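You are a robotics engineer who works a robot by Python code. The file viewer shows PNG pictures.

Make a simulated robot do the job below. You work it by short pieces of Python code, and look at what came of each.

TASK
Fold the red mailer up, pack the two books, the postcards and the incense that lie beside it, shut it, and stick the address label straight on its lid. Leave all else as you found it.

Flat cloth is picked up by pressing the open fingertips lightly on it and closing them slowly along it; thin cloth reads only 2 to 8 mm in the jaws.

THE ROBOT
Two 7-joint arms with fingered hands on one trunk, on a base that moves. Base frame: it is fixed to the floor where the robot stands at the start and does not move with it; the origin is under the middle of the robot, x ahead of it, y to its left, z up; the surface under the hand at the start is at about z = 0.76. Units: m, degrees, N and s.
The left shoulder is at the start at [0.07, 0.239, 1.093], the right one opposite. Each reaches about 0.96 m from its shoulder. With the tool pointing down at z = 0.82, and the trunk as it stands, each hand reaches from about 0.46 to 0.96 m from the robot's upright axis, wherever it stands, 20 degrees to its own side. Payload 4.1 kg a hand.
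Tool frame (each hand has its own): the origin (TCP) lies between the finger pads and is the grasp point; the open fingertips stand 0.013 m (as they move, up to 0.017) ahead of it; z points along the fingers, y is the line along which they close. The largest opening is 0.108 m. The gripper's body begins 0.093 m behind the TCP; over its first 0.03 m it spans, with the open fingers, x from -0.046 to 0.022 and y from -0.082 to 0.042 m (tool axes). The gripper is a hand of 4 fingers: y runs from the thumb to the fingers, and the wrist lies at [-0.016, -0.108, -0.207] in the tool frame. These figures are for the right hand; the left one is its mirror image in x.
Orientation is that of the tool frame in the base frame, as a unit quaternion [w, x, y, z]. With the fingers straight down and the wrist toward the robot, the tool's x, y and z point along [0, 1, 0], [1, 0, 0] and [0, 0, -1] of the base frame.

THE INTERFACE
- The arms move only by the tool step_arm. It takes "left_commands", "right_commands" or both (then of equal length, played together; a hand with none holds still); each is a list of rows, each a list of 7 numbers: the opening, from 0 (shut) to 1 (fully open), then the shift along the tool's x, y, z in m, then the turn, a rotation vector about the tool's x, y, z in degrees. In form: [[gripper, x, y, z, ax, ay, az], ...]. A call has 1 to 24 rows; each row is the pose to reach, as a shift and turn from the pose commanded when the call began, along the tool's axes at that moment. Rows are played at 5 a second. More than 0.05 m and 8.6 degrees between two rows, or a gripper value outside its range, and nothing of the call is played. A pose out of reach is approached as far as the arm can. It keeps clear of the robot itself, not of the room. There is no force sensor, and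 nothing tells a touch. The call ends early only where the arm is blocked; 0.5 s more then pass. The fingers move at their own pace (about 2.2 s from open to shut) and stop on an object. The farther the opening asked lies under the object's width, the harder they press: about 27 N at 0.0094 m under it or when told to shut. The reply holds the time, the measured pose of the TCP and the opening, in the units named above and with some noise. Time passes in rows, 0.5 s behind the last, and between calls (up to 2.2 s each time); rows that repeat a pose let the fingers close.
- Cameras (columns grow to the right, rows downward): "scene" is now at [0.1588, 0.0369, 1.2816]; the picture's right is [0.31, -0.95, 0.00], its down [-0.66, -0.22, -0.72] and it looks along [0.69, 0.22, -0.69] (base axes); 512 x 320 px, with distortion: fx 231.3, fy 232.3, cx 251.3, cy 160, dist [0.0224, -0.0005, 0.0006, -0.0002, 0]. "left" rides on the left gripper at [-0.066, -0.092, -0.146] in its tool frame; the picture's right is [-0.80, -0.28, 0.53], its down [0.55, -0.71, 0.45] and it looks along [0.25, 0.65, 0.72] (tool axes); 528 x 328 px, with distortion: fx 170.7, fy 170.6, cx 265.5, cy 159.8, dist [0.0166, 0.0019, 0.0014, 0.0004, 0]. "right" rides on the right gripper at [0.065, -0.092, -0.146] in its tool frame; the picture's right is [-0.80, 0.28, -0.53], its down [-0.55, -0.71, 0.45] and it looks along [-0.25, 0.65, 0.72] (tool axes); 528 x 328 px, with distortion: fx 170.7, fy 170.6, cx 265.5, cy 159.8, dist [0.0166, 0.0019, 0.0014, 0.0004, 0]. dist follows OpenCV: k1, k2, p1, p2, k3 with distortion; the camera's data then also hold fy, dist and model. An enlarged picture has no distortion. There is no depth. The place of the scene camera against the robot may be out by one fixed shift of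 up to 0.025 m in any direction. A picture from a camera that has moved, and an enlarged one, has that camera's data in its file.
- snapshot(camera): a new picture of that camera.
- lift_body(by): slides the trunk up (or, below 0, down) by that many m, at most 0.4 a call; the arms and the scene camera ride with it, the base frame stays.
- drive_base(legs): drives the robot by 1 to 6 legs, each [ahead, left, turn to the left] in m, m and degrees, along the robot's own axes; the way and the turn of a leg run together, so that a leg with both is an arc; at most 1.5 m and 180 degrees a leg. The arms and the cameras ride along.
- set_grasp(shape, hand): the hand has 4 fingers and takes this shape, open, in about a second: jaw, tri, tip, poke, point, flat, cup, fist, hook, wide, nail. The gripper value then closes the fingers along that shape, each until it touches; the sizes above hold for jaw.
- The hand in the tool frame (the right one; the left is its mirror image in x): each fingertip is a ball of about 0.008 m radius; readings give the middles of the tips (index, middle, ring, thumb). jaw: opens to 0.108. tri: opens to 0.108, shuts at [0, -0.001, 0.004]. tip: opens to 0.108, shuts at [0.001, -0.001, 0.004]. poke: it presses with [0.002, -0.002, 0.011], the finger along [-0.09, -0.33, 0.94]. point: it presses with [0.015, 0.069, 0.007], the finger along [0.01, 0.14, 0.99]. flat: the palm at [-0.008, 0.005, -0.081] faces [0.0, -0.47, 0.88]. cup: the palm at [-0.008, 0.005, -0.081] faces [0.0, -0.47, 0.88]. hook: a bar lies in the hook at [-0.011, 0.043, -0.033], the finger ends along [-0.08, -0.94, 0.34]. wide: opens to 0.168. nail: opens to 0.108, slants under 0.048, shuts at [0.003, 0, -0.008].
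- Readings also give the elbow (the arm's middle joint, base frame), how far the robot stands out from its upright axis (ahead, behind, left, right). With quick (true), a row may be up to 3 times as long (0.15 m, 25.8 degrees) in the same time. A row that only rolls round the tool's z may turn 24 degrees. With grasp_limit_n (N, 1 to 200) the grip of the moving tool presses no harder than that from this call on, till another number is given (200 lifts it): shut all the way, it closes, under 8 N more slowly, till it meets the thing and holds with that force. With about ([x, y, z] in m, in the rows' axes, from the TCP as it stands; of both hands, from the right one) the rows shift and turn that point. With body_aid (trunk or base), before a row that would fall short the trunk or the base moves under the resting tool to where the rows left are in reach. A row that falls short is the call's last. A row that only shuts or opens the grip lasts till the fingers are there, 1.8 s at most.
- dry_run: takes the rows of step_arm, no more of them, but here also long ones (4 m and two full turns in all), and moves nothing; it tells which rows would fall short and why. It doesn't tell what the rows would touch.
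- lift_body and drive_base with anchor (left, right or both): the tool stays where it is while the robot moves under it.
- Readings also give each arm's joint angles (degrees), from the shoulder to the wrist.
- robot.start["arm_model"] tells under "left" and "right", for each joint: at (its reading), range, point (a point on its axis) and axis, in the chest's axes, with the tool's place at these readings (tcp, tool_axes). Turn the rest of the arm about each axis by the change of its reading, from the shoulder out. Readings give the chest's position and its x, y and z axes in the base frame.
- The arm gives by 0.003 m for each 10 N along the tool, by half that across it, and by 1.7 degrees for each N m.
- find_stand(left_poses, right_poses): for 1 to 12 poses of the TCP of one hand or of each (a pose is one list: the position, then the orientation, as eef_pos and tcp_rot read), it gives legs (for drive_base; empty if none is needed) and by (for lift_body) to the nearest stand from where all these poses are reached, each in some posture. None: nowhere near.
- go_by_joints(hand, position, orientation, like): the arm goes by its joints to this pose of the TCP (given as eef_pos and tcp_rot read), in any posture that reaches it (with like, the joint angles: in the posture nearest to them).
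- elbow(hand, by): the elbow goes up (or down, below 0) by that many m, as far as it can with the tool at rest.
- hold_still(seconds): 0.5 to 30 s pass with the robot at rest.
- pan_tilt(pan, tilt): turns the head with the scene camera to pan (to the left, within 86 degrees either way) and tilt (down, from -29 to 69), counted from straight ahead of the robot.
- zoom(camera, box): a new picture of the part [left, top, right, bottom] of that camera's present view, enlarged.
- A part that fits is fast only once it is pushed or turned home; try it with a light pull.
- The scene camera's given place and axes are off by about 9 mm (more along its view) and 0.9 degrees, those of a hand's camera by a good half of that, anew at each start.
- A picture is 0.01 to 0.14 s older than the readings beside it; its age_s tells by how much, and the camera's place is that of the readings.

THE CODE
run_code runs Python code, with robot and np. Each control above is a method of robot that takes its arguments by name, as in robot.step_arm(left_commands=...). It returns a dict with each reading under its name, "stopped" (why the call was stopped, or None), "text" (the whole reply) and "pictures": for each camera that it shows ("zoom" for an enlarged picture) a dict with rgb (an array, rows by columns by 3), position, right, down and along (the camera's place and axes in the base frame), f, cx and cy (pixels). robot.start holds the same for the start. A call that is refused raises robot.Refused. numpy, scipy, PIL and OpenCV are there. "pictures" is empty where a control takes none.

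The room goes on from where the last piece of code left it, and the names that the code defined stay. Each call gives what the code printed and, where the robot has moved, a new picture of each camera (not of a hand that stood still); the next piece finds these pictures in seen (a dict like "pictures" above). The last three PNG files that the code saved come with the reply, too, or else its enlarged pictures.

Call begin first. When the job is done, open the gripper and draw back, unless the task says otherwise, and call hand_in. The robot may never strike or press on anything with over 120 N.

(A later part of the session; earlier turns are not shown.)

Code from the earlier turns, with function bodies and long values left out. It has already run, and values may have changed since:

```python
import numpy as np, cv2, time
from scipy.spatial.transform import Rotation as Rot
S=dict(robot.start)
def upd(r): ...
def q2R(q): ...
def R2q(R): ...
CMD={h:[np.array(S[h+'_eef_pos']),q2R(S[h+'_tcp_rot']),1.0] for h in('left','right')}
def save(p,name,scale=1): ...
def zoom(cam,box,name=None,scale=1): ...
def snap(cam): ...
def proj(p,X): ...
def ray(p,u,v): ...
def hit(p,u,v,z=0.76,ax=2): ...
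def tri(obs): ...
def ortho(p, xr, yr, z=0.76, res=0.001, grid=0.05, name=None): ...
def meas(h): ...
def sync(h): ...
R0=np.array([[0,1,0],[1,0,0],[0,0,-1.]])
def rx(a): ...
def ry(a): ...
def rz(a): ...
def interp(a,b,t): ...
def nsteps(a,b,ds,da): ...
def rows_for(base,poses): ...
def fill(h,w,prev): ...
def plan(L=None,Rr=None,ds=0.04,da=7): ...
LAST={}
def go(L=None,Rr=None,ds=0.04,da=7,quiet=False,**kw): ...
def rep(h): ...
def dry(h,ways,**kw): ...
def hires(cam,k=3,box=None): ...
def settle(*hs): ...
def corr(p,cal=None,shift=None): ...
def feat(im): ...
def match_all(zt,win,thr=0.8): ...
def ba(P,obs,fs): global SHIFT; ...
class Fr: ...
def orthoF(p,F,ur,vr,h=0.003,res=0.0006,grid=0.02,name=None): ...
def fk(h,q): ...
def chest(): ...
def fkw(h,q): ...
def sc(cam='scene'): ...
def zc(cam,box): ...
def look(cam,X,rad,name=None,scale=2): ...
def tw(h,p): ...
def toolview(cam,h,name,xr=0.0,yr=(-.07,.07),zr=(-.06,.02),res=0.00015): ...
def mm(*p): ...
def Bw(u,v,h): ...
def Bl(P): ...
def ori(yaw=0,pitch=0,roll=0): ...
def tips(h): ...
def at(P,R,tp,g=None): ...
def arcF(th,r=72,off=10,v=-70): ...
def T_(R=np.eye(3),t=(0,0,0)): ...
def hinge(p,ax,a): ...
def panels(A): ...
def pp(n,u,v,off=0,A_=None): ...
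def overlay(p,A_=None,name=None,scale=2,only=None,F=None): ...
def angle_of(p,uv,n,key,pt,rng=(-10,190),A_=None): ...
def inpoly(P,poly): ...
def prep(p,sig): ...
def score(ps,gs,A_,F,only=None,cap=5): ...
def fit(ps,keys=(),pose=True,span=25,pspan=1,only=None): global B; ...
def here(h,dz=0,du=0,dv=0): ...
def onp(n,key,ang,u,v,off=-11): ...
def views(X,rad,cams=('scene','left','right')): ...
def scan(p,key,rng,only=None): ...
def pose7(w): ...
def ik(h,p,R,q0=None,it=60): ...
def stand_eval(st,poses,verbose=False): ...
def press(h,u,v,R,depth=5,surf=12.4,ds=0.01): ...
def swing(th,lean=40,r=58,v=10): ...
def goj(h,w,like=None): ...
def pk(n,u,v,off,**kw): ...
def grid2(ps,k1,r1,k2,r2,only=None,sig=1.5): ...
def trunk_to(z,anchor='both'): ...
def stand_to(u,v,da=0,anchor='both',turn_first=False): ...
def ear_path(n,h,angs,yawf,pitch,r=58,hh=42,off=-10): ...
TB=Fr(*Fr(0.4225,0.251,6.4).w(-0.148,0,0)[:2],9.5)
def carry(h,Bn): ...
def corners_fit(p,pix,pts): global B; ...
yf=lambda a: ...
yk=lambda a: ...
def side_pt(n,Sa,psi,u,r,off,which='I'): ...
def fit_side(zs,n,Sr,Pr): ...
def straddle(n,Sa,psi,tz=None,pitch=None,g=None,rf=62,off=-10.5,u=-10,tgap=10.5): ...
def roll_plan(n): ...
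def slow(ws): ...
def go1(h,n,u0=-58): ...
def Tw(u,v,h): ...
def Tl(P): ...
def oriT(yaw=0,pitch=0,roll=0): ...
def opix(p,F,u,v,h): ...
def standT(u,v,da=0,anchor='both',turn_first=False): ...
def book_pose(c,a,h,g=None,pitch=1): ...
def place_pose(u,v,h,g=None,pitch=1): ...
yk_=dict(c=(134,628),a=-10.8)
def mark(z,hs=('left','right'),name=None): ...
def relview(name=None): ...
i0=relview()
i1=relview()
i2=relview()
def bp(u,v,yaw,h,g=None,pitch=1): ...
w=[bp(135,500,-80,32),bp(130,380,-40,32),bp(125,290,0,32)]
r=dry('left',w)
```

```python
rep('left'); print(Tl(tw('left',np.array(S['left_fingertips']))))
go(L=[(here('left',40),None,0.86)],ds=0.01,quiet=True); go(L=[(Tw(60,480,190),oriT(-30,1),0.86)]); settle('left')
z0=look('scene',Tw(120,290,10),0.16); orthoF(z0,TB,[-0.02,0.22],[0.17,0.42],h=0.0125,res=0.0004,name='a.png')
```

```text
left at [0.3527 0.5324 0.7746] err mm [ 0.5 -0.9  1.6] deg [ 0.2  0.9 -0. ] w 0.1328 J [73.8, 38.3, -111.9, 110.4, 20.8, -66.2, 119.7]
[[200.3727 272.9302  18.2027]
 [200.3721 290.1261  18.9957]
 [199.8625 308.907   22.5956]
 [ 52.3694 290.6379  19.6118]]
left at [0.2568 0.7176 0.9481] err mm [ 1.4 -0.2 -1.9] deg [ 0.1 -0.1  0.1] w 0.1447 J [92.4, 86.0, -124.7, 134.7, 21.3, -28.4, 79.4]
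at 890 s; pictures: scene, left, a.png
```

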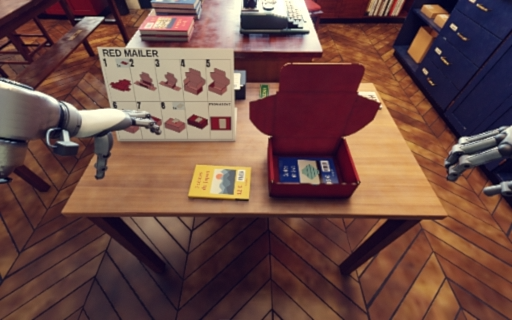

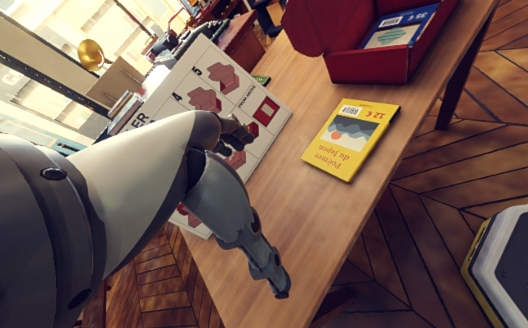

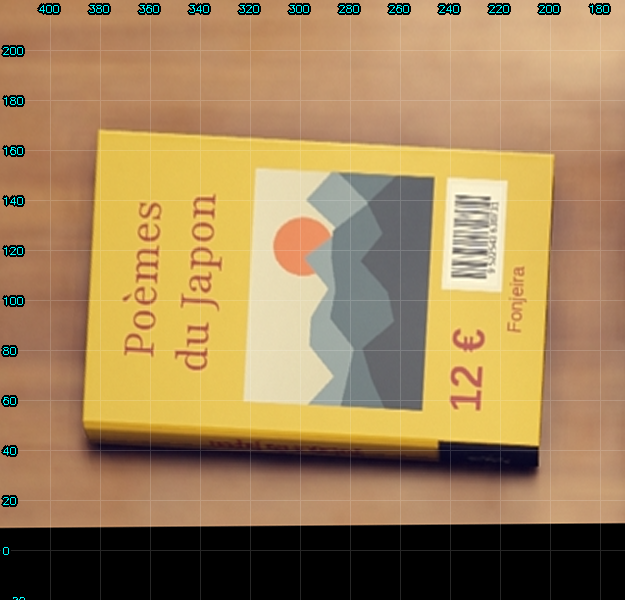

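```python
go(L=[bp(105,292,-3,90,0.86,2)],quiet=True); settle('left')
go(L=[bp(105,292,-3,11,0.86,2)],ds=0.012,quiet=True)
go(L=[bp(55,292,0,11,0.86,2)],ds=0.005,quiet=True)
go(L=[bp(55,292,0,7,0.86,5)],ds=0.003); print(Tl(tw('left',np.array(S['left_fingertips']))))
go(L=[(None,None,0.5)]*6,grasp_limit_n=18); print(Tl(tw('left',np.array(S['left_fingertips']))))
i0=relview()
go(L=[(here('left',18,20),None)],ds=0.005); i1=relview()
upd(robot.hold_still(seconds=5)); i2=relview(); rep('left')
save(np.hstack([i0,i1,i2]),'a.png'); look('scene',Tw(75,292,24),0.13,'b.png')
```

```text
left at [0.2821 0.5259 0.7666] err mm [-0.7  2.2 -0.4] deg [ 0.2 -0.   0.2] w 0.1448 J [68.9, 38.4, -115.4, 120.4, 8.6, -79.5, 127.3]
[[133.83   278.5893  21.1118]
 [134.0143 295.487   21.9011]
 [134.408  314.3728  25.9299]
 [-25.5414 296.1541   5.254 ]]
left at [0.2817 0.5247 0.7778] err mm [-1.1  1.  10.8] deg [-0.1 -1.8  0.2] w 0.0969 J [69.0, 38.6, -115.3, 121.2, 7.1, -80.8, 127.8]
[[107.2024 278.0262  19.3483]
 [113.7711 294.4567  21.227 ]
 [106.9559 312.6586  23.8141]
 [  7.4474 290.8848   6.7611]]
left at [0.302  0.528  0.7856] err mm [-0.5  1.2  0.6] deg [ 0.2 -0.   0.2] w 0.0838 J [71.2, 39.5, -114.1, 120.0, 11.2, -77.4, 125.8]
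left at [0.3021 0.5278 0.7853] err mm [-0.4  1.   0.3] deg [-0.   0.   0.2] w 0.0839 J [71.2, 39.4, -114.1, 119.9, 11.2, -77.4, 125.8]
at 912 s; pictures: scene, left, a.png, b.png
```

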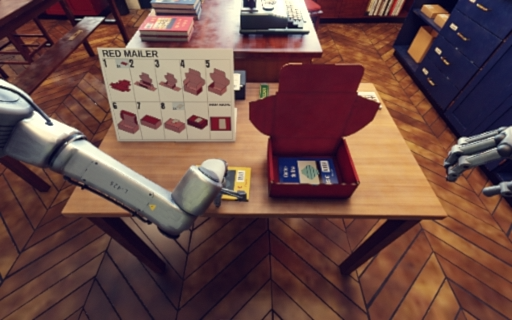

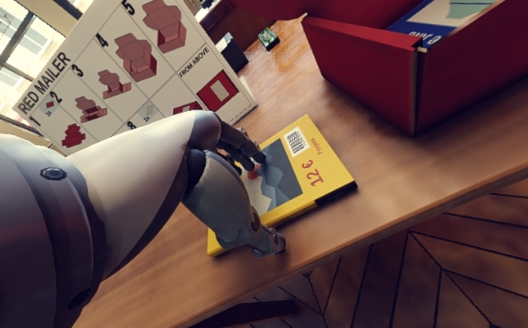

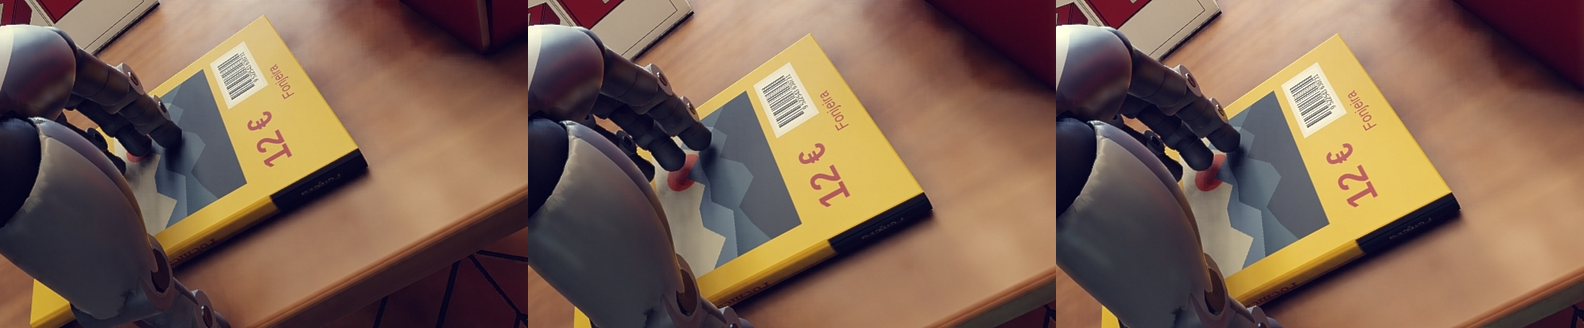

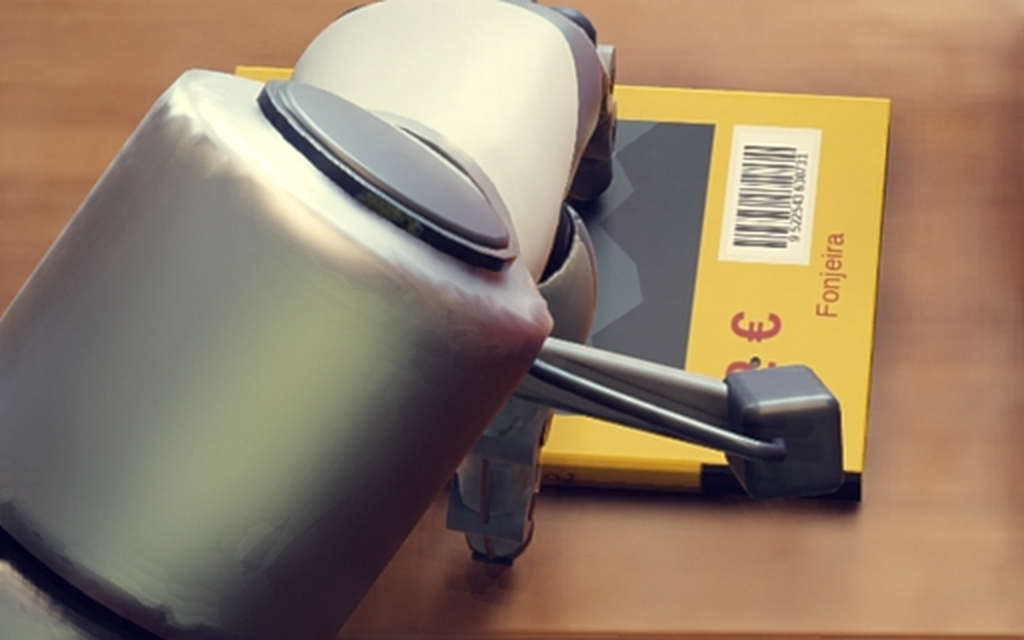

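```python
go(L=[(here('left',30),None,0.82)]+[(None,None,0.82)]*3,quiet=True); go(L=[(Tw(60,480,190),oriT(-30,1),0.82)],quiet=True); settle('left')
z0=look('scene',Tw(120,290,10),0.17); orthoF(z0,TB,[-0.02,0.22],[0.17,0.42],h=0.0125,res=0.0004,name='a.png')
```

```text
at 916 s; pictures: scene, left, a.png
```

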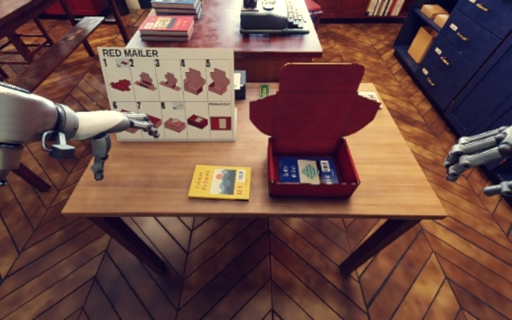

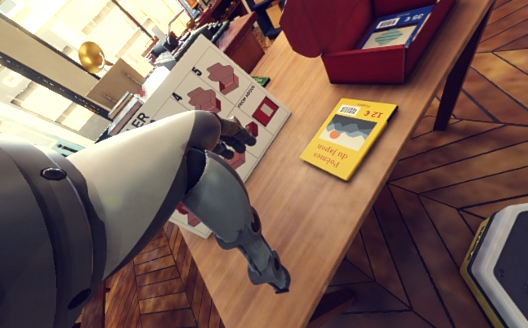

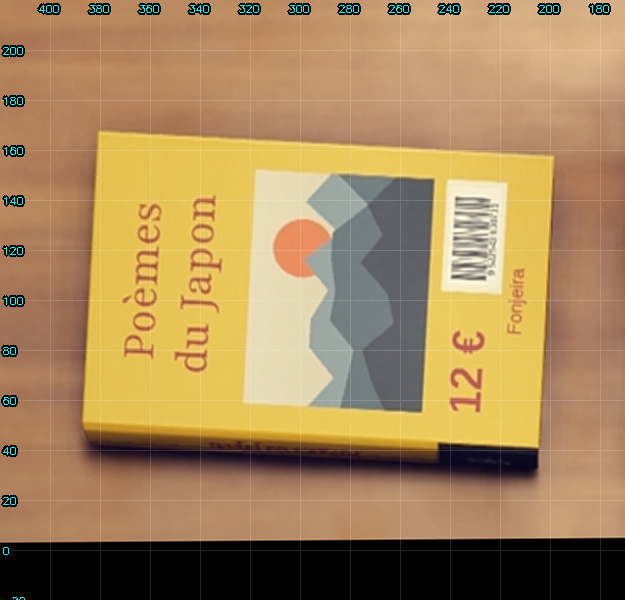

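```python
def ttips(h): return np.round(Tl(tw(h,np.array(S[h+'_fingertips']))),1)
go(L=[bp(105,292,-3,90,0.82,2)],quiet=True); settle('left')
go(L=[bp(105,292,-3,10,0.82,2)],ds=0.012,quiet=True)
go(L=[(None,None,0.5)]*6,grasp_limit_n=12); print(ttips('left'))
go(L=[bp(105,292,-3,12.5,0.5,2)],ds=0.002,quiet=True)
go(L=[bp(55,292,0,12.5,0.5,2)],ds=0.005); print(ttips('left'))
go(L=[(None,None,0.77)]*4,quiet=True)
go(L=[bp(55,292,0,6.5,0.77,5)],ds=0.002); print(ttips('left'))
look('left',Tw(45,292,10),0.13,'a.png')
```

```text
left at [0.3308 0.5317 0.771 ] err mm [-0.9 -0.2  1. ] deg [ 0.1  0.3 -0.3] w 0.1125 J [74.5, 39.1, -115.8, 113.6, 15.3, -66.0, 122.6]
[[167.7 270.8  11.2]
 [168.3 289.1   9.9]
 [168.7 308.5  14.1]
 [ 38.2 295.9   8.9]]
left at [0.2822 0.5236 0.7723] err mm [-0.6 -0.1 -0.2] deg [-0.   0.4 -0.3] w 0.1122 J [72.7, 38.6, -116.8, 121.1, 13.4, -75.8, 127.9]
[[119.1 274.3  12.4]
 [118.7 292.6  11.1]
 [118.  311.9  14.2]
 [-11.6 292.4  10.3]]
left at [0.2829 0.5235 0.7655] err mm [ 0.1 -0.2 -1. ] deg [ 0.   0.4 -0.2] w 0.1294 J [71.0, 37.7, -117.5, 120.2, 9.5, -78.1, 129.1]
[[126.5 275.2  13.2]
 [127.5 292.8  13.1]
 [127.3 310.9  16.8]
 [-16.7 293.    3.5]]
at 930 s; pictures: scene, left, a.png
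```

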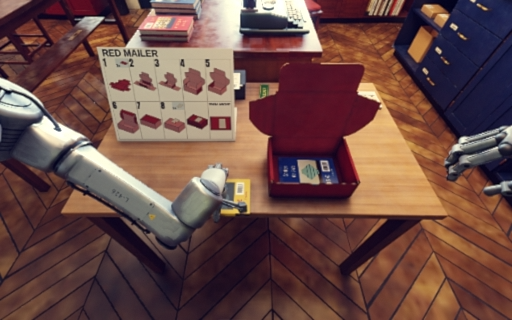

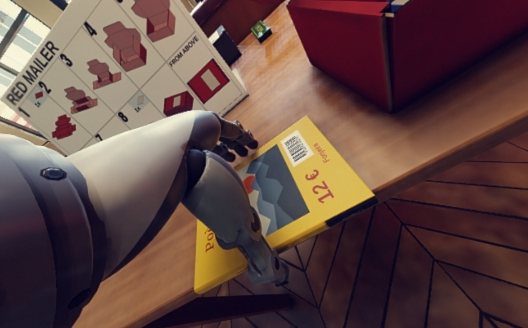

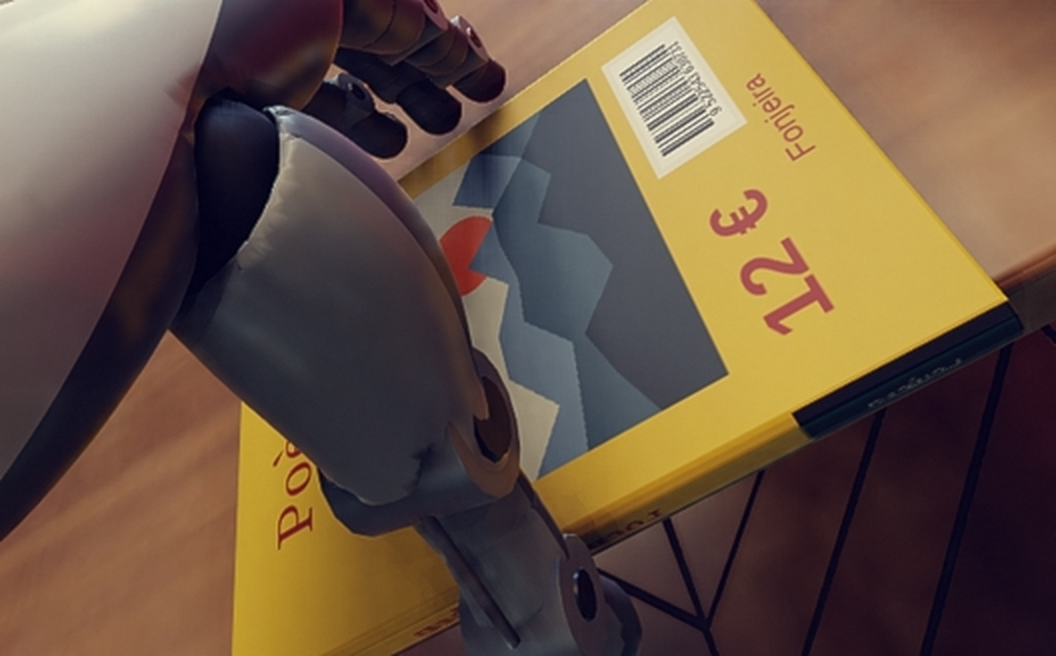

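```python
go(L=[bp(55,292,0,5,0.77,5)],ds=0.002,quiet=True)
go(L=[(None,None,0.5)]*6,grasp_limit_n=18); print(ttips('left'))
i0=relview()
go(L=[(here('left',10),None),(here('left',18,40),None)],ds=0.005); i1=relview()
upd(robot.hold_still(seconds=5)); i2=relview(); rep('left'); print(S['left_fingertips'])
save(np.hstack([i0,i1,i2]),'a.png')
```

```text
left at [0.283  0.5243 0.767 ] err mm [0.2 0.6 2. ] deg [-0.   0.2 -0.2] w 0.1115 J [70.9, 37.8, -117.5, 120.2, 9.1, -78.2, 129.2]
[[119.4 274.4   9.5]
 [118.5 292.8   9.4]
 [118.3 311.4  13.4]
 [-12.6 292.6   2. ]]
left at [0.3225 0.5292 0.7819] err mm [ 0.2 -0.8 -1.1] deg [ 0.   0.5 -0.3] w 0.1117 J [74.1, 38.8, -115.6, 116.9, 13.4, -73.0, 126.3]
left at [0.3223 0.5294 0.7817] err mm [ 0.  -0.6 -1.3] deg [ 0.   0.5 -0.3] w 0.111 J [74.1, 38.8, -115.6, 116.9, 13.4, -73.1, 126.4]
[[-0.0085, 0.0625, 0.0027], [0.0086, 0.0624, 0.0047], [0.0266, 0.0624, -0.0006], [0.0079, -0.0684, -0.0021]]
at 941 s; pictures: scene, left, a.png
```

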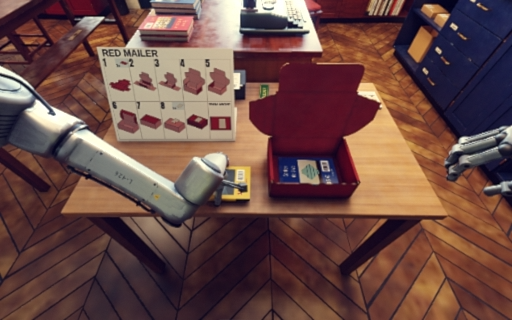

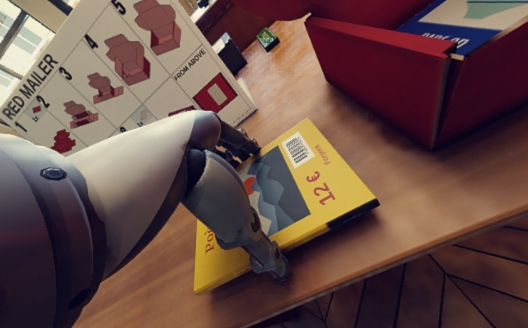

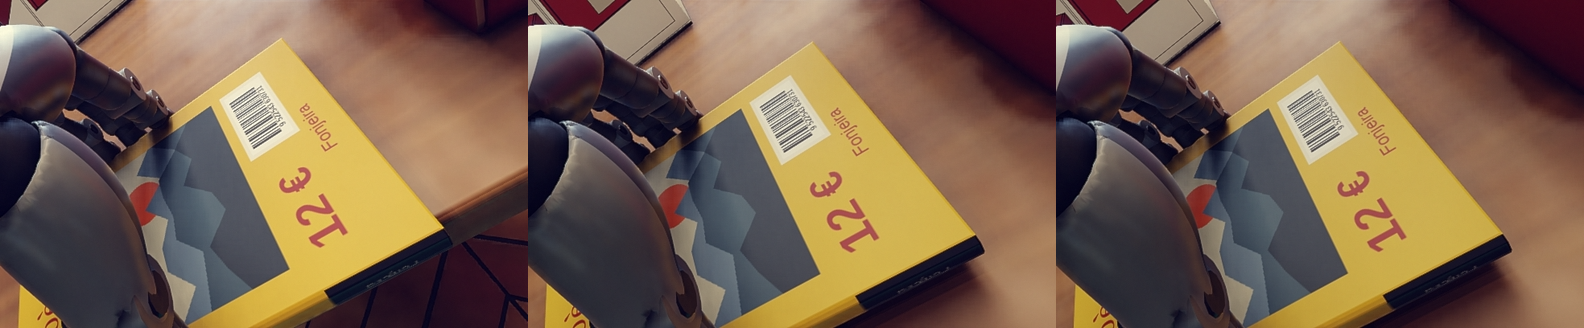

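```python
go(L=[(here('left',125,10,0),None),place_pose(-15,120,140,pitch=5),place_pose(-5,0,135,pitch=5),place_pose(2,0,120,pitch=5)],ds=0.025)
go(L=[place_pose(2,0,40,pitch=5)],ds=0.012)
look('left',Bw(-20,0,40),0.2,'a.png')
for h in(30,27,24):
    go(L=[place_pose(2,0,h,pitch=5)],ds=0.003)
    if S['left_eef_pos'][2]-CMD['left'][0][2]>0.002: break
look('left',Bw(-20,0,30),0.2,'b.png')
```

```text
left at [0.4091 0.2683 0.8789] err mm [-0.8 -0.4 -1.1] deg [ 0.2  0.3 -0.4] w 0.11 J [90.1, 6.3, -101.8, 90.2, 43.5, -76.4, 118.1]
left at [0.4097 0.2673 0.7982] err mm [-0.2 -1.4 -1.8] deg [-0.2  0.2 -0.3] w 0.1108 J [83.5, 2.1, -107.3, 82.0, 38.0, -71.4, 120.2]
left at [0.409  0.2681 0.7879] err mm [-0.9 -0.6 -2.1] deg [-0.2  0.3 -0.3] w 0.1108 J [82.5, 1.2, -108.7, 80.3, 37.4, -70.1, 120.9]
left at [0.4102 0.268  0.7867] err mm [ 0.3 -0.7 -0.3] deg [-0.2  0.2 -0.3] w 0.1107 J [82.2, 1.0, -108.9, 79.8, 37.1, -69.9, 120.9]
left at [0.4088 0.2681 0.7845] err mm [-1.1 -0.6  0.5] deg [-0.2  0.1 -0.3] w 0.1108 J [82.0, 0.8, -108.9, 79.5, 36.9, -69.8, 120.9]
at 950 s; pictures: scene, left, a.png, b.png
```

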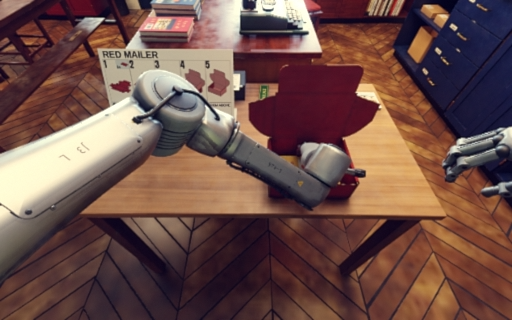

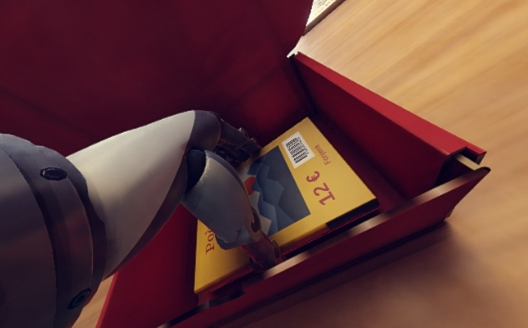

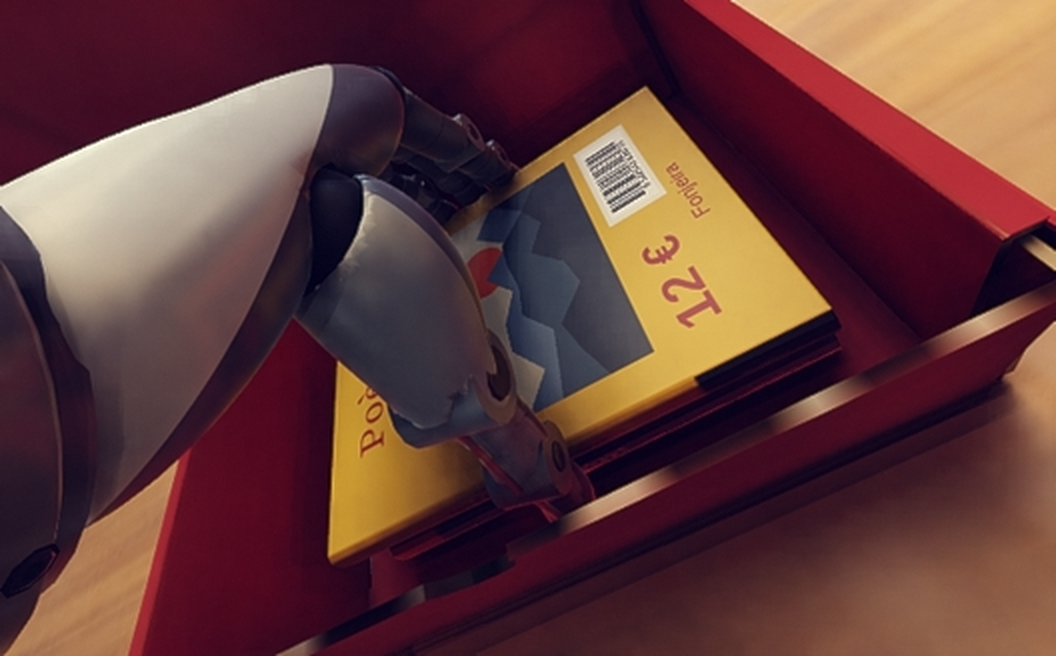

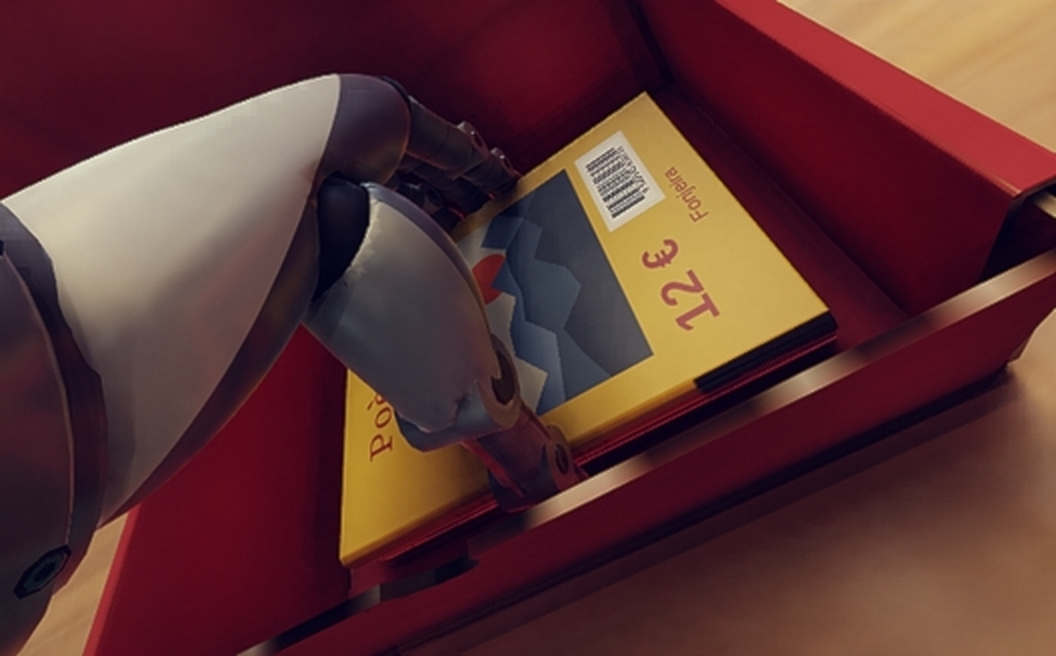

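```python
go(L=[(None,None,0.76)]*5); print(S['left_fingertips'])
go(L=[place_pose(2,0,55,pitch=4)],ds=0.006,quiet=True)
go(L=[place_pose(-5,0,140,pitch=2)],ds=0.02,quiet=True)
look('left',Bw(0,0,30),0.2,'a.png')
go(L=[place_pose(-50,200,180),(Tw(40,380,210),oriT(-45,5))],ds=0.035)
z=look('scene',Bw(0,0,70),0.25); overlay(z,name='b.png')
```

```text
left at [0.4083 0.2679 0.7818] err mm [-1.6 -0.8 -2.2] deg [-0.2  0.3 -0.4] w 0.129 J [81.9, 0.8, -109.1, 79.5, 36.9, -69.8, 120.9]
[[-0.0088, 0.0706, -0.0015], [0.01, 0.0698, -0.0007], [0.028, 0.0718, -0.0042], [0.0083, -0.0713, -0.0037]]
left at [0.2524 0.6163 0.9701] err mm [0.2 0.4 0.1] deg [ 0.   0.1 -0.3] w 0.1273 J [88.5, 79.0, -115.0, 139.2, 21.4, -29.4, 73.5]
at 958 s; pictures: scene, left, a.png, b.png
```

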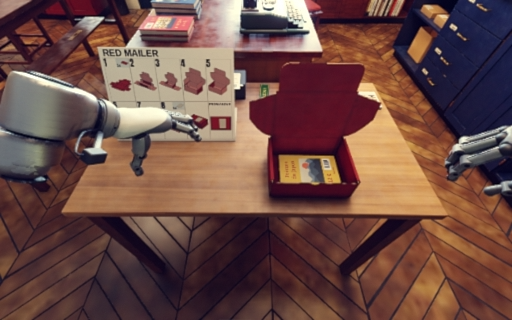

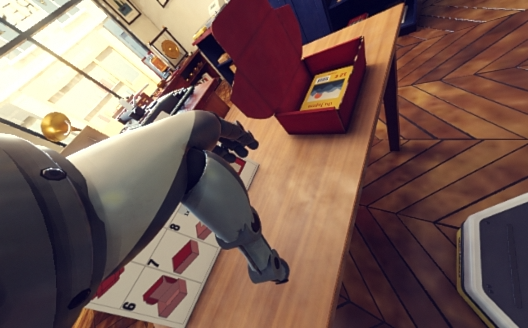

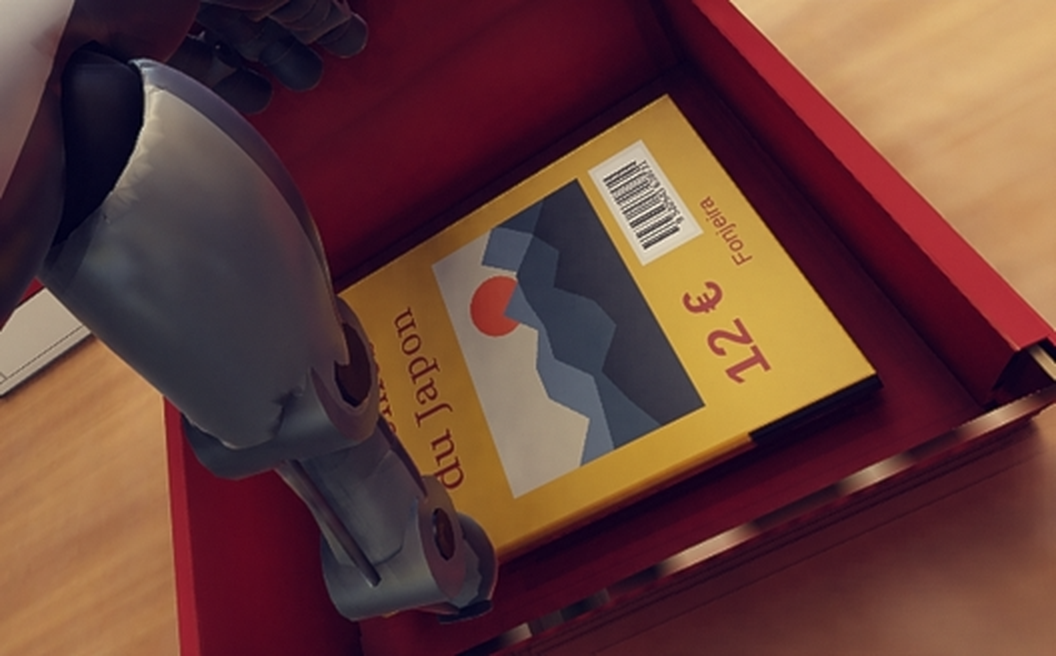

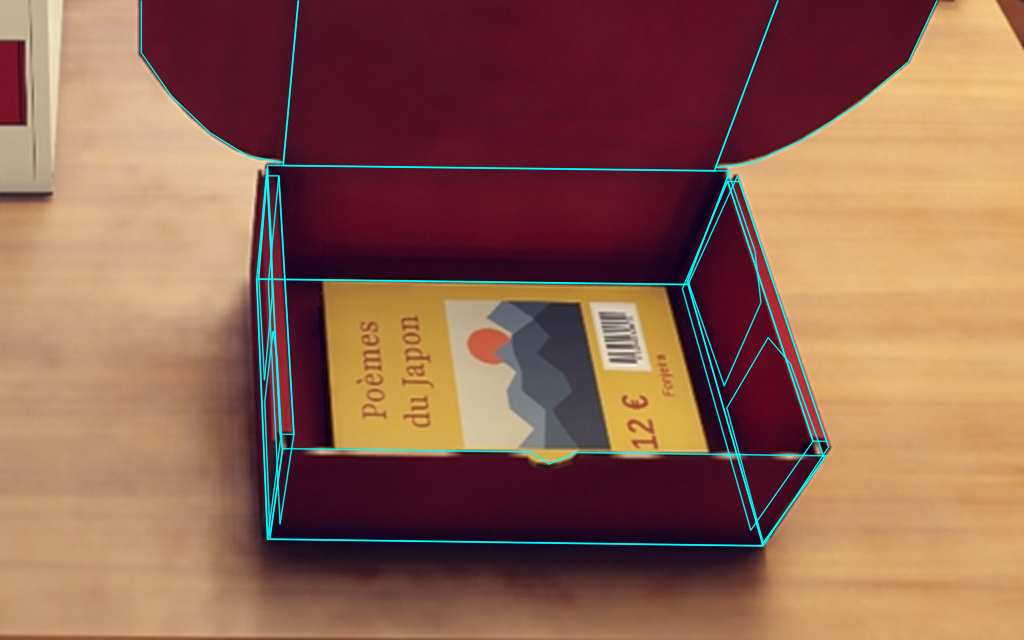

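```python
def Rw_(a,l,z): 
    x,y,hd=S['robot x, y, heading']; return np.array([x,y,0])+rz(hd)@[a,l,0]+[0,0,z]
def oriR(yaw=0,pitch=0): return rz(S['robot x, y, heading'][2])@rz(yaw)@ry(-pitch)@R0
def evalT(u,v,da,zc,poses,verbose=False):
    x,y,a=S['robot x, y, heading']; P=Tw(u,v,0); d=rz(-a)@[P[0]-x,P[1]-y,0]
    return stand_eval((d[0],d[1],TB.a+da-a,zc-S['chest position'][2]),poses,verbose)
def pc(u,v,yaw,h,g=None,pitch=1):
    R=oriT(yaw,pitch); return (Tw(u,v,h)-R@np.array([-0.008,0,0]),R,g)
PS={'right':[pc(521,-261,-1,10),pc(521,-261,-1,120),pc(300,-300,0,120)]}
for st in[(-330,-70,12,1.12),(-330,-120,20,1.12),(-330,-150,25,1.15),(-310,-100,15,1.1)]: print(st,evalT(*st,PS))
print(stand_eval((0,0,0,0),{'left':[(Rw_(0.33,0.55,1.05),oriR(-20,20)),(Rw_(0.40,0.55,1.1),oriR(-20,10))]},True))
```

```text
(-330, -70, 12, 1.12) [56, 49, 8]
(-330, -120, 20, 1.12) [54, 47, 3]
(-330, -150, 25, 1.15) [53, 45, -8]
(-310, -100, 15, 1.1) [52, 46, -14]
left [  69.  143. -120.  125.   17.   28.   57.] elbow [-706.  715.  628.]
left [ 47. 136. -88. 118.   5.  27.  86.] elbow [-631.  725.  676.]
[4, 11]
at 958 s; pictures: none, as the robot has not moved
```

```python
go(L=[(Rw_(0.42,0.42,1.15),oriR(-25,15))],Rr=[(Rw_(0.42,-0.45,1.15),oriR(30,15))]); settle('left','right')
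standT(-470,-70,12,anchor=None)
go(L=[(Tw(-60,380,390),oriR(-25,15))],Rr=[(Tw(130,-400,330),oriR(15,10))]); settle('left','right')
standT(-340,-70,12,anchor='left')
trunk_to(1.13)
upd(robot.pan_tilt(pan=-25,tilt=42)); upd(robot.set_grasp(shape='wide',hand='right')); CMD['right'][2]=1; settle('left','right'); rep('left'); rep('right')
z0=look('scene',Tw(521,-261,15),0.16); orthoF(z0,TB,[0.42,0.62],[-0.37,-0.15],h=0.017,res=0.0004,name='a.png')
dry('right',[pc(400,-300,0,150),pc(521,-261,-1,100),pc(521,-261,-1,10)])
```

```text
left at [0.2054 0.7069 1.0377] err mm [  87.4 -153.1 -112.3] deg [  2.9   5.9 -12.9] w 0.1273 J [120.7, 99.9, -147.7, 145.1, 25.6, -20.2, 66.2]
right at [0.2527 0.0168 1.0783] err mm [ -4.4  15.6 -71.7] deg [-2.4  1.6 16.8] w 0.0486 J [68.5, 127.1, -96.4, 123.6, -20.3, 33.6, 95.4]
robot in B [-604. -100.    0.] 12.5 chest 1.2168
left at [0.1773 0.5056 1.0403] err mm [  23.8  -93.8 -109.7] deg [  1.3   6.1 -12.5] w 0.1273 J [120.0, 97.9, -146.1, 144.0, 25.8, -20.1, 68.1]
right at [ 0.3939 -0.1584  1.0791] err mm [-75.8 -19.8 -10.9] deg [ 1.8 -1.5 25.4] w 0.0486 J [66.3, 124.1, -94.1, 121.2, -20.5, 28.9, 101.5]
robot in B [-603. -100.    0.] 12.8 chest 1.2169
left at [0.1803 0.5065 1.0392] err mm [0. 0. 0.] deg [0. 0. 0.] w 0.1273 J [120.8, 98.0, -146.6, 144.0, 26.5, -20.1, 67.7]
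right at [ 0.3928 -0.158   1.0781] err mm [0. 0. 0.] deg [0. 0. 0.] w 0.1679 J [66.6, 124.2, -93.8, 121.1, -21.0, 29.3, 102.1]
right hand would fall short: row 1, 2, 3 (row 1: joint 3, 7 at its end (1 is at the shoulder); short by 0.133 m and 19.0 degrees; no clear posture reaches the last pose from here; it does with the base 0.1 m ahead and 0.0 to the left and the trunk moved by -0.15; with body_aid the robot looks for a place from which the rows are in reach)
right fingertips at the last pose, as now bent (base frame): [[0.92, 0.092, 0.791], [0.924, 0.074, 0.791], [0.927, 0.056, 0.795], [0.744, 0.047, 0.785]]
at 972 s; pictures: scene, right, left, a.png
```

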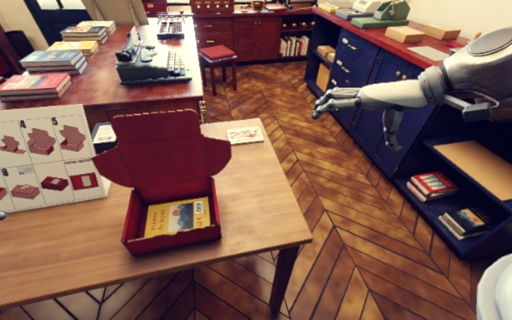

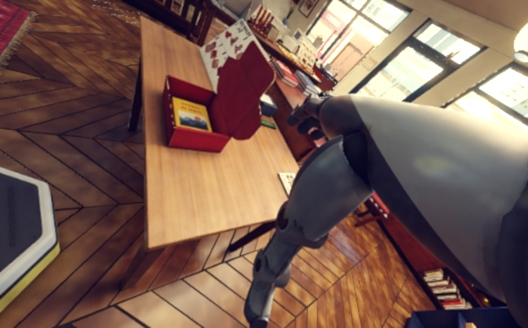

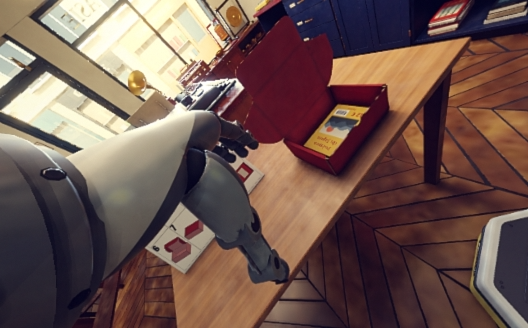

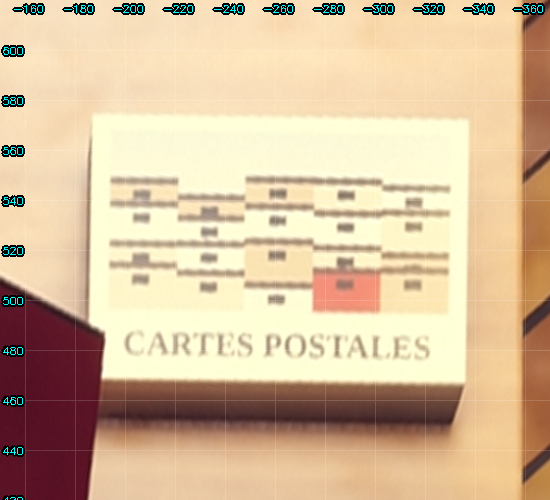

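```python
_go=go
def go(L=None,Rr=None,tol=0.013,**kw):
    ok=_go(L,Rr,**kw)
    for h,w_ in(('left',L),('right',Rr)):
        if w_ is None: continue
        p,R=meas(h); e=np.linalg.norm(p-CMD[h][0]); a=np.degrees(np.linalg.norm(Rot.from_matrix(R@CMD[h][1].T).as_rotvec()))
        if e>tol or a>5 or not ok:
            rep(h); txt=LAST['r']['text']; sync(h); raise RuntimeError('fell short: '+h+' '+txt[:300])
    return ok
c,C=chest()
for q in([0,25,0,120,0,0,0],[-10,30,0,125,0,-20,0],[10,40,-30,125,0,-30,40],[20,50,-40,125,0,-40,50]):
    for h in('left','right'):
        p,R,pts,_=fk(h,q); print(q,h,np.round(p,2),'z',np.round(R[:,2],2),'y',np.round(R[:,1],2),'elbow',np.round(pts[3],2))
```

```text
[0, 25, 0, 120, 0, 0, 0] left [ 0.62  0.35 -0.12] z [ 0.99  0.05 -0.11] y [ 0.12 -0.42  0.9 ] elbow [ 0.1   0.4  -0.35]
[0, 25, 0, 120, 0, 0, 0] right [ 0.62 -0.35 -0.13] z [ 0.99 -0.05 -0.11] y [0.12 0.42 0.9 ] elbow [ 0.1  -0.4  -0.35]
[-10, 30, 0, 125, 0, -20, 0] left [ 0.58  0.41 -0.23] z [ 0.85  0.23 -0.47] y [ 0.52 -0.44  0.73] elbow [ 0.03  0.43 -0.33]
[-10, 30, 0, 125, 0, -20, 0] right [ 0.58 -0.41 -0.23] z [ 0.85 -0.23 -0.47] y [0.52 0.44 0.73] elbow [ 0.03 -0.43 -0.33]
[10, 40, -30, 125, 0, -30, 40] left [ 0.61  0.16 -0.24] z [ 0.64 -0.35 -0.68] y [ 0.6  -0.33  0.73] elbow [ 0.16  0.47 -0.29]
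[10, 40, -30, 125, 0, -30, 40] right [ 0.61 -0.16 -0.24] z [ 0.64  0.36 -0.68] y [0.6  0.33 0.73] elbow [ 0.16 -0.47 -0.29]
[20, 50, -40, 125, 0, -40, 50] left [ 0.62  0.16 -0.25] z [ 0.56 -0.24 -0.79] y [ 0.69 -0.4   0.6 ] elbow [ 0.21  0.51 -0.23]
[20, 50, -40, 125, 0, -40, 50] right [ 0.62 -0.17 -0.25] z [ 0.56  0.24 -0.79] y [0.69 0.4  0.61] elbow [ 0.21 -0.51 -0.23]
at 972 s; pictures: none, as the robot has not moved
```

```python
def park(h,q):
    p,R,_=fkw(h,q); U,_,Vt=np.linalg.svd(R); print(h,'to TB',np.round(Tl(p)))
    upd(robot.go_by_joints(hand=h,position=[float(x) for x in p],orientation=R2q(U@Vt),like=[float(x) for x in q])); settle(h); rep(h)
for q in([-15,60,15,135,0,-5,0],[-10,70,10,135,0,-10,0]): print([np.round(Tl(fkw(h,q)[0])) for h in('left','right')])
QP=[-15,60,15,135,0,-5,0]
```

```text
[array([-36., 433., 465.]), array([ 136., -363.,  463.])]
[array([ -6., 408., 478.]), array([ 153., -328.,  476.])]
at 972 s; pictures: none, as the robot has not moved
```

```python
park('left',[-20,65,35,135,0,0,0]); park('right',QP)
standT(-340,-70,12,anchor=None)
trunk_to(1.13,anchor=None); print(np.round(Tl(S['left_eef_pos'])),np.round(Tl(S['right_eef_pos'])))
print(stand_eval((0,0,0,0),{'right':[pc(430,-300,0,220),pc(521,-261,-1,100),pc(521,-261,-1,10)]},True))
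upd(robot.pan_tilt(pan=-25,tilt=42))
```

```text
left to TB [-96. 458. 597.]
left at [0.1049 0.6705 1.357 ] err mm [0. 0. 0.] deg [0. 0. 0.] w 0.127 J [49.8, 136.5, -70.0, 125.5, -92.8, -56.2, 124.8]
right to TB [ 134. -364.  463.]
Traceback (most recent call last):
  File "code109", line 2, in <module>
    park('left',[-20,65,35,135,0,0,0]); park('right',QP)
                                        ~~~~^^^^^^^^^^^^
  File "code108", line 4, in park
    upd(robot.go_by_joints(hand=h,position=[float(x) for x in p],orientation=R2q(U@Vt),like=[float(x) for x in q])); settle(h); rep(h)
        ~~~~~~~~~~~~~~~~~~^^^^^^^^^^^^^^^^^^^^^^^^^^^^^^^^^^^^^^^^^^^^^^^^^^^^^^^^^^^^^^^^^^^^^^^^^^^^^^^^^^^^^^^^
Refused: it found no way there; nothing moved
at 976 s; pictures: scene, left
```

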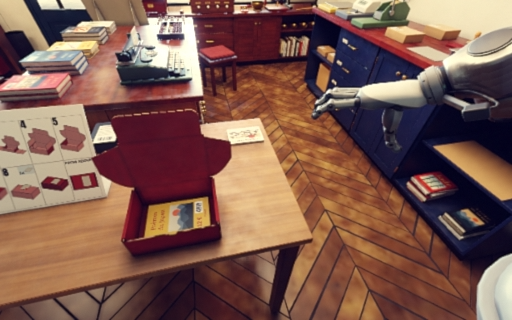

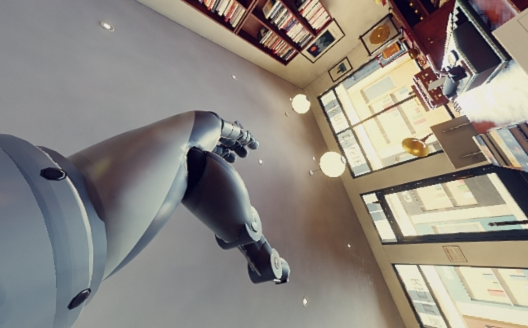

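```python
standT(-340,-70,12,anchor=None)
trunk_to(1.13,anchor=None); print(np.round(Tl(S['left_eef_pos'])),np.round(Tl(S['right_eef_pos'])))
print(stand_eval((0,0,0,0),{'right':[pc(430,-300,0,220),pc(521,-261,-1,100),pc(521,-261,-1,10)]},True))
upd(robot.pan_tilt(pan=-25,tilt=42))
dry('right',[(Tw(350,-370,230),oriT(30,10)),pc(450,-300,0,200),pc(521,-261,-1,100),pc(521,-261,-1,10)])
```

```text
robot in B [-479.  -90.    0.] 12.7 chest 1.2138
[ 30. 464. 513.] [ 176. -400.  234.]
right [ 69.  76. -66. 108.  58. -68.  67.] elbow [ -59. -568.  410.]
right [ 64.  57. -68.  82.  49. -59.  63.] elbow [  -3. -484.  324.]
right [ 56.  50. -65.  75.  42. -54.  62.] elbow [ -11. -467.  263.]
[36, 56, 55]
right hand would fall short: row 2, 3, 4 (row 2: joint 1, 2 at its end (1 is at the shoulder); short by 0.012 m and 3.0 degrees; another posture of the arm reaches the last pose; with body_aid the robot looks for a place from which the rows are in reach)
right fingertips at the last pose, as now bent (base frame): [[0.921, 0.09, 0.791], [0.925, 0.073, 0.791], [0.927, 0.055, 0.795], [0.745, 0.046, 0.785]]
at 981 s; pictures: scene, right, left
```

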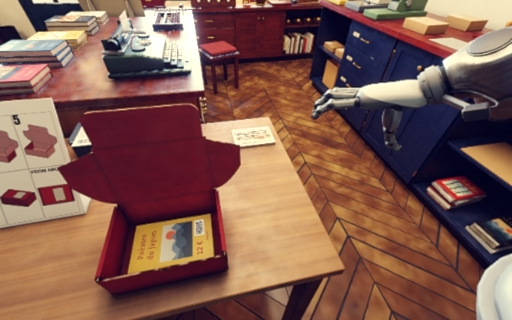

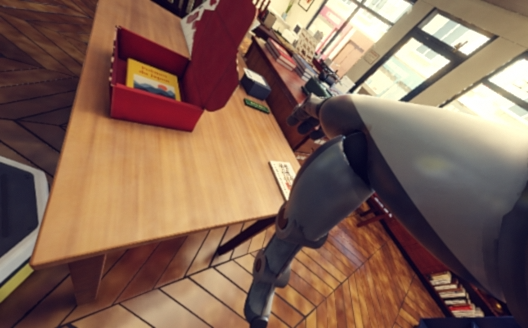

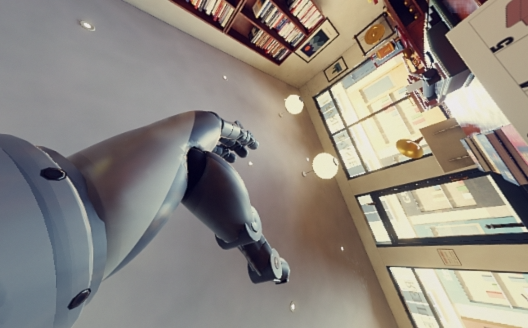

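```python
goj('right',pc(430,-390,0,240),[69,76,-66,108,58,-68,67])
go(Rr=[pc(521,-261,-1,110,0.76),(None,None,0.76)]); settle('right')
go(Rr=[pc(521,-261,-1,45,0.76)],ds=0.02)
z1=look('right',Tw(521,-261,17),0.16)
orthoF(z1,TB,[0.42,0.62],[-0.37,-0.15],h=0.017,res=0.0004,name='a.png'); print(ttips('right'))
```

```text
right at [ 0.7638 -0.0706  0.9992] err mm [0. 0. 0.] deg [0. 0. 0.] w 0.1679 J [64.2, 84.9, -61.7, 105.4, 65.1, -62.3, 56.3]
right at [0.8294 0.0702 0.8713] err mm [-1.8 -0.8  1.3] deg [ 0.  -0.1  0.3] w 0.1343 J [63.4, 58.1, -66.9, 84.1, 49.7, -60.2, 62.3]
right at [0.8315 0.072  0.8038] err mm [ 0.3  1.  -1.2] deg [-0.1 -0.1 -0.2] w 0.1279 J [59.9, 54.5, -69.3, 79.6, 45.3, -55.3, 64.9]
[[ 592.8 -245.6   46.5]
 [ 593.4 -263.6   47.4]
 [ 593.2 -280.8   50.2]
 [ 449.9 -259.7   46.8]]
at 988 s; pictures: scene, right, a.png
```

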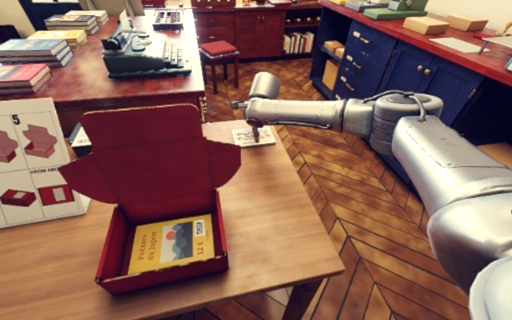

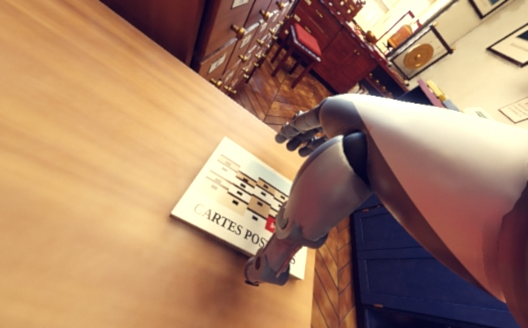

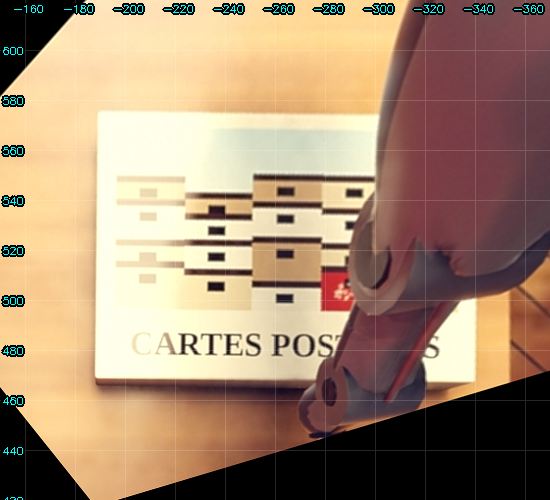

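```python
go(Rr=[pc(521.5,-262,-1,13,0.76)],ds=0.008,quiet=True)
go(Rr=[(None,None,0.45)]*6,grasp_limit_n=15); print(ttips('right'))
def relR(): return zoom('right',[130,100,350,237])['rgb']
i0=relR()
go(Rr=[(here('right',25),None)],ds=0.005); i1=relR()
upd(robot.hold_still(seconds=4)); i2=relR(); rep('right'); print(S['right_fingertips'])
save(np.hstack([i0,i1,i2]),'a.png')
```

```text
right at [0.8318 0.0708 0.7745] err mm [-0.   0.7  1.5] deg [-0.3  0.4 -0.2] w 0.0946 J [58.0, 52.3, -69.6, 76.2, 43.7, -53.0, 64.7]
[[ 575.  -245.8   10.9]
 [ 575.3 -264.3   11.2]
 [ 574.8 -281.5   15.3]
 [ 459.8 -259.    13.1]]
right at [0.832  0.0702 0.7991] err mm [0.2 0.1 1.1] deg [-0.1  0.  -0.2] w 0.0945 J [59.0, 53.9, -68.5, 78.8, 44.6, -55.0, 64.4]
right at [0.832  0.0704 0.7989] err mm [0.2 0.3 0.9] deg [-0.1  0.  -0.2] w 0.0958 J [59.0, 53.9, -68.5, 78.8, 44.6, -55.0, 64.4]
[[0.0085, 0.0509, 0.0049], [-0.01, 0.0528, 0.0041], [-0.0272, 0.053, -0.0002], [-0.0073, -0.063, 0.0019]]
at 998 s; pictures: scene, right, a.png
```

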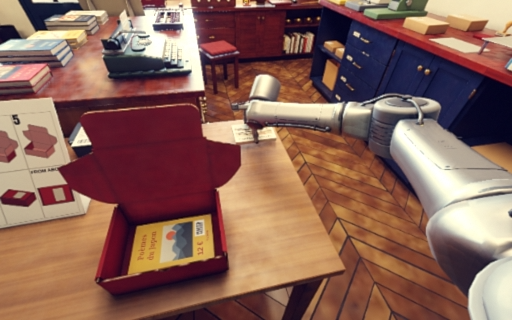

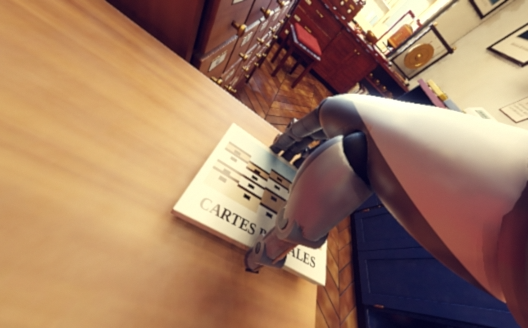

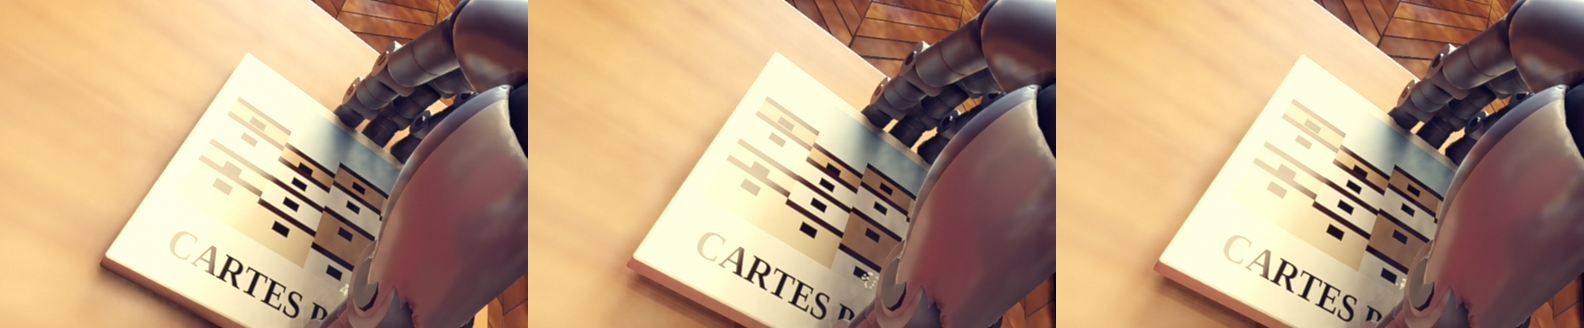

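```python
standT(-480,-70,12,anchor=None)
w=[pc(130,-255,0,38)]
r=dry('right',w+[pc(120,-250,0,135),pc(125,21,0,130),pc(133,21,0,45)])
if 'every row' in r['text']:
    go(Rr=w,ds=0.035); i3=relR(); save(np.hstack([i0,i2,i3]),'a.png'); print(S['right_fingertips'])
```

```text
robot in B [-612.  -93.    0.] 12.3 chest 1.1316
every row is in reach
right fingertips at the last pose, as now bent (base frame): [[0.452, 0.301, 0.8], [0.456, 0.283, 0.8], [0.458, 0.267, 0.805], [0.34, 0.266, 0.802]]
right at [0.4453 0.0114 0.7975] err mm [ 0.9 -0.9 -0.5] deg [ 0.1 -0.1 -0. ] w 0.096 J [40.9, 72.3, -67.8, 131.1, 23.6, -73.7, 92.3]
[[0.0079, 0.0526, 0.005], [-0.0099, 0.0526, 0.0041], [-0.0272, 0.053, -0.0002], [-0.0073, -0.063, 0.0019]]
at 1002 s; pictures: scene, right, left, a.png
```

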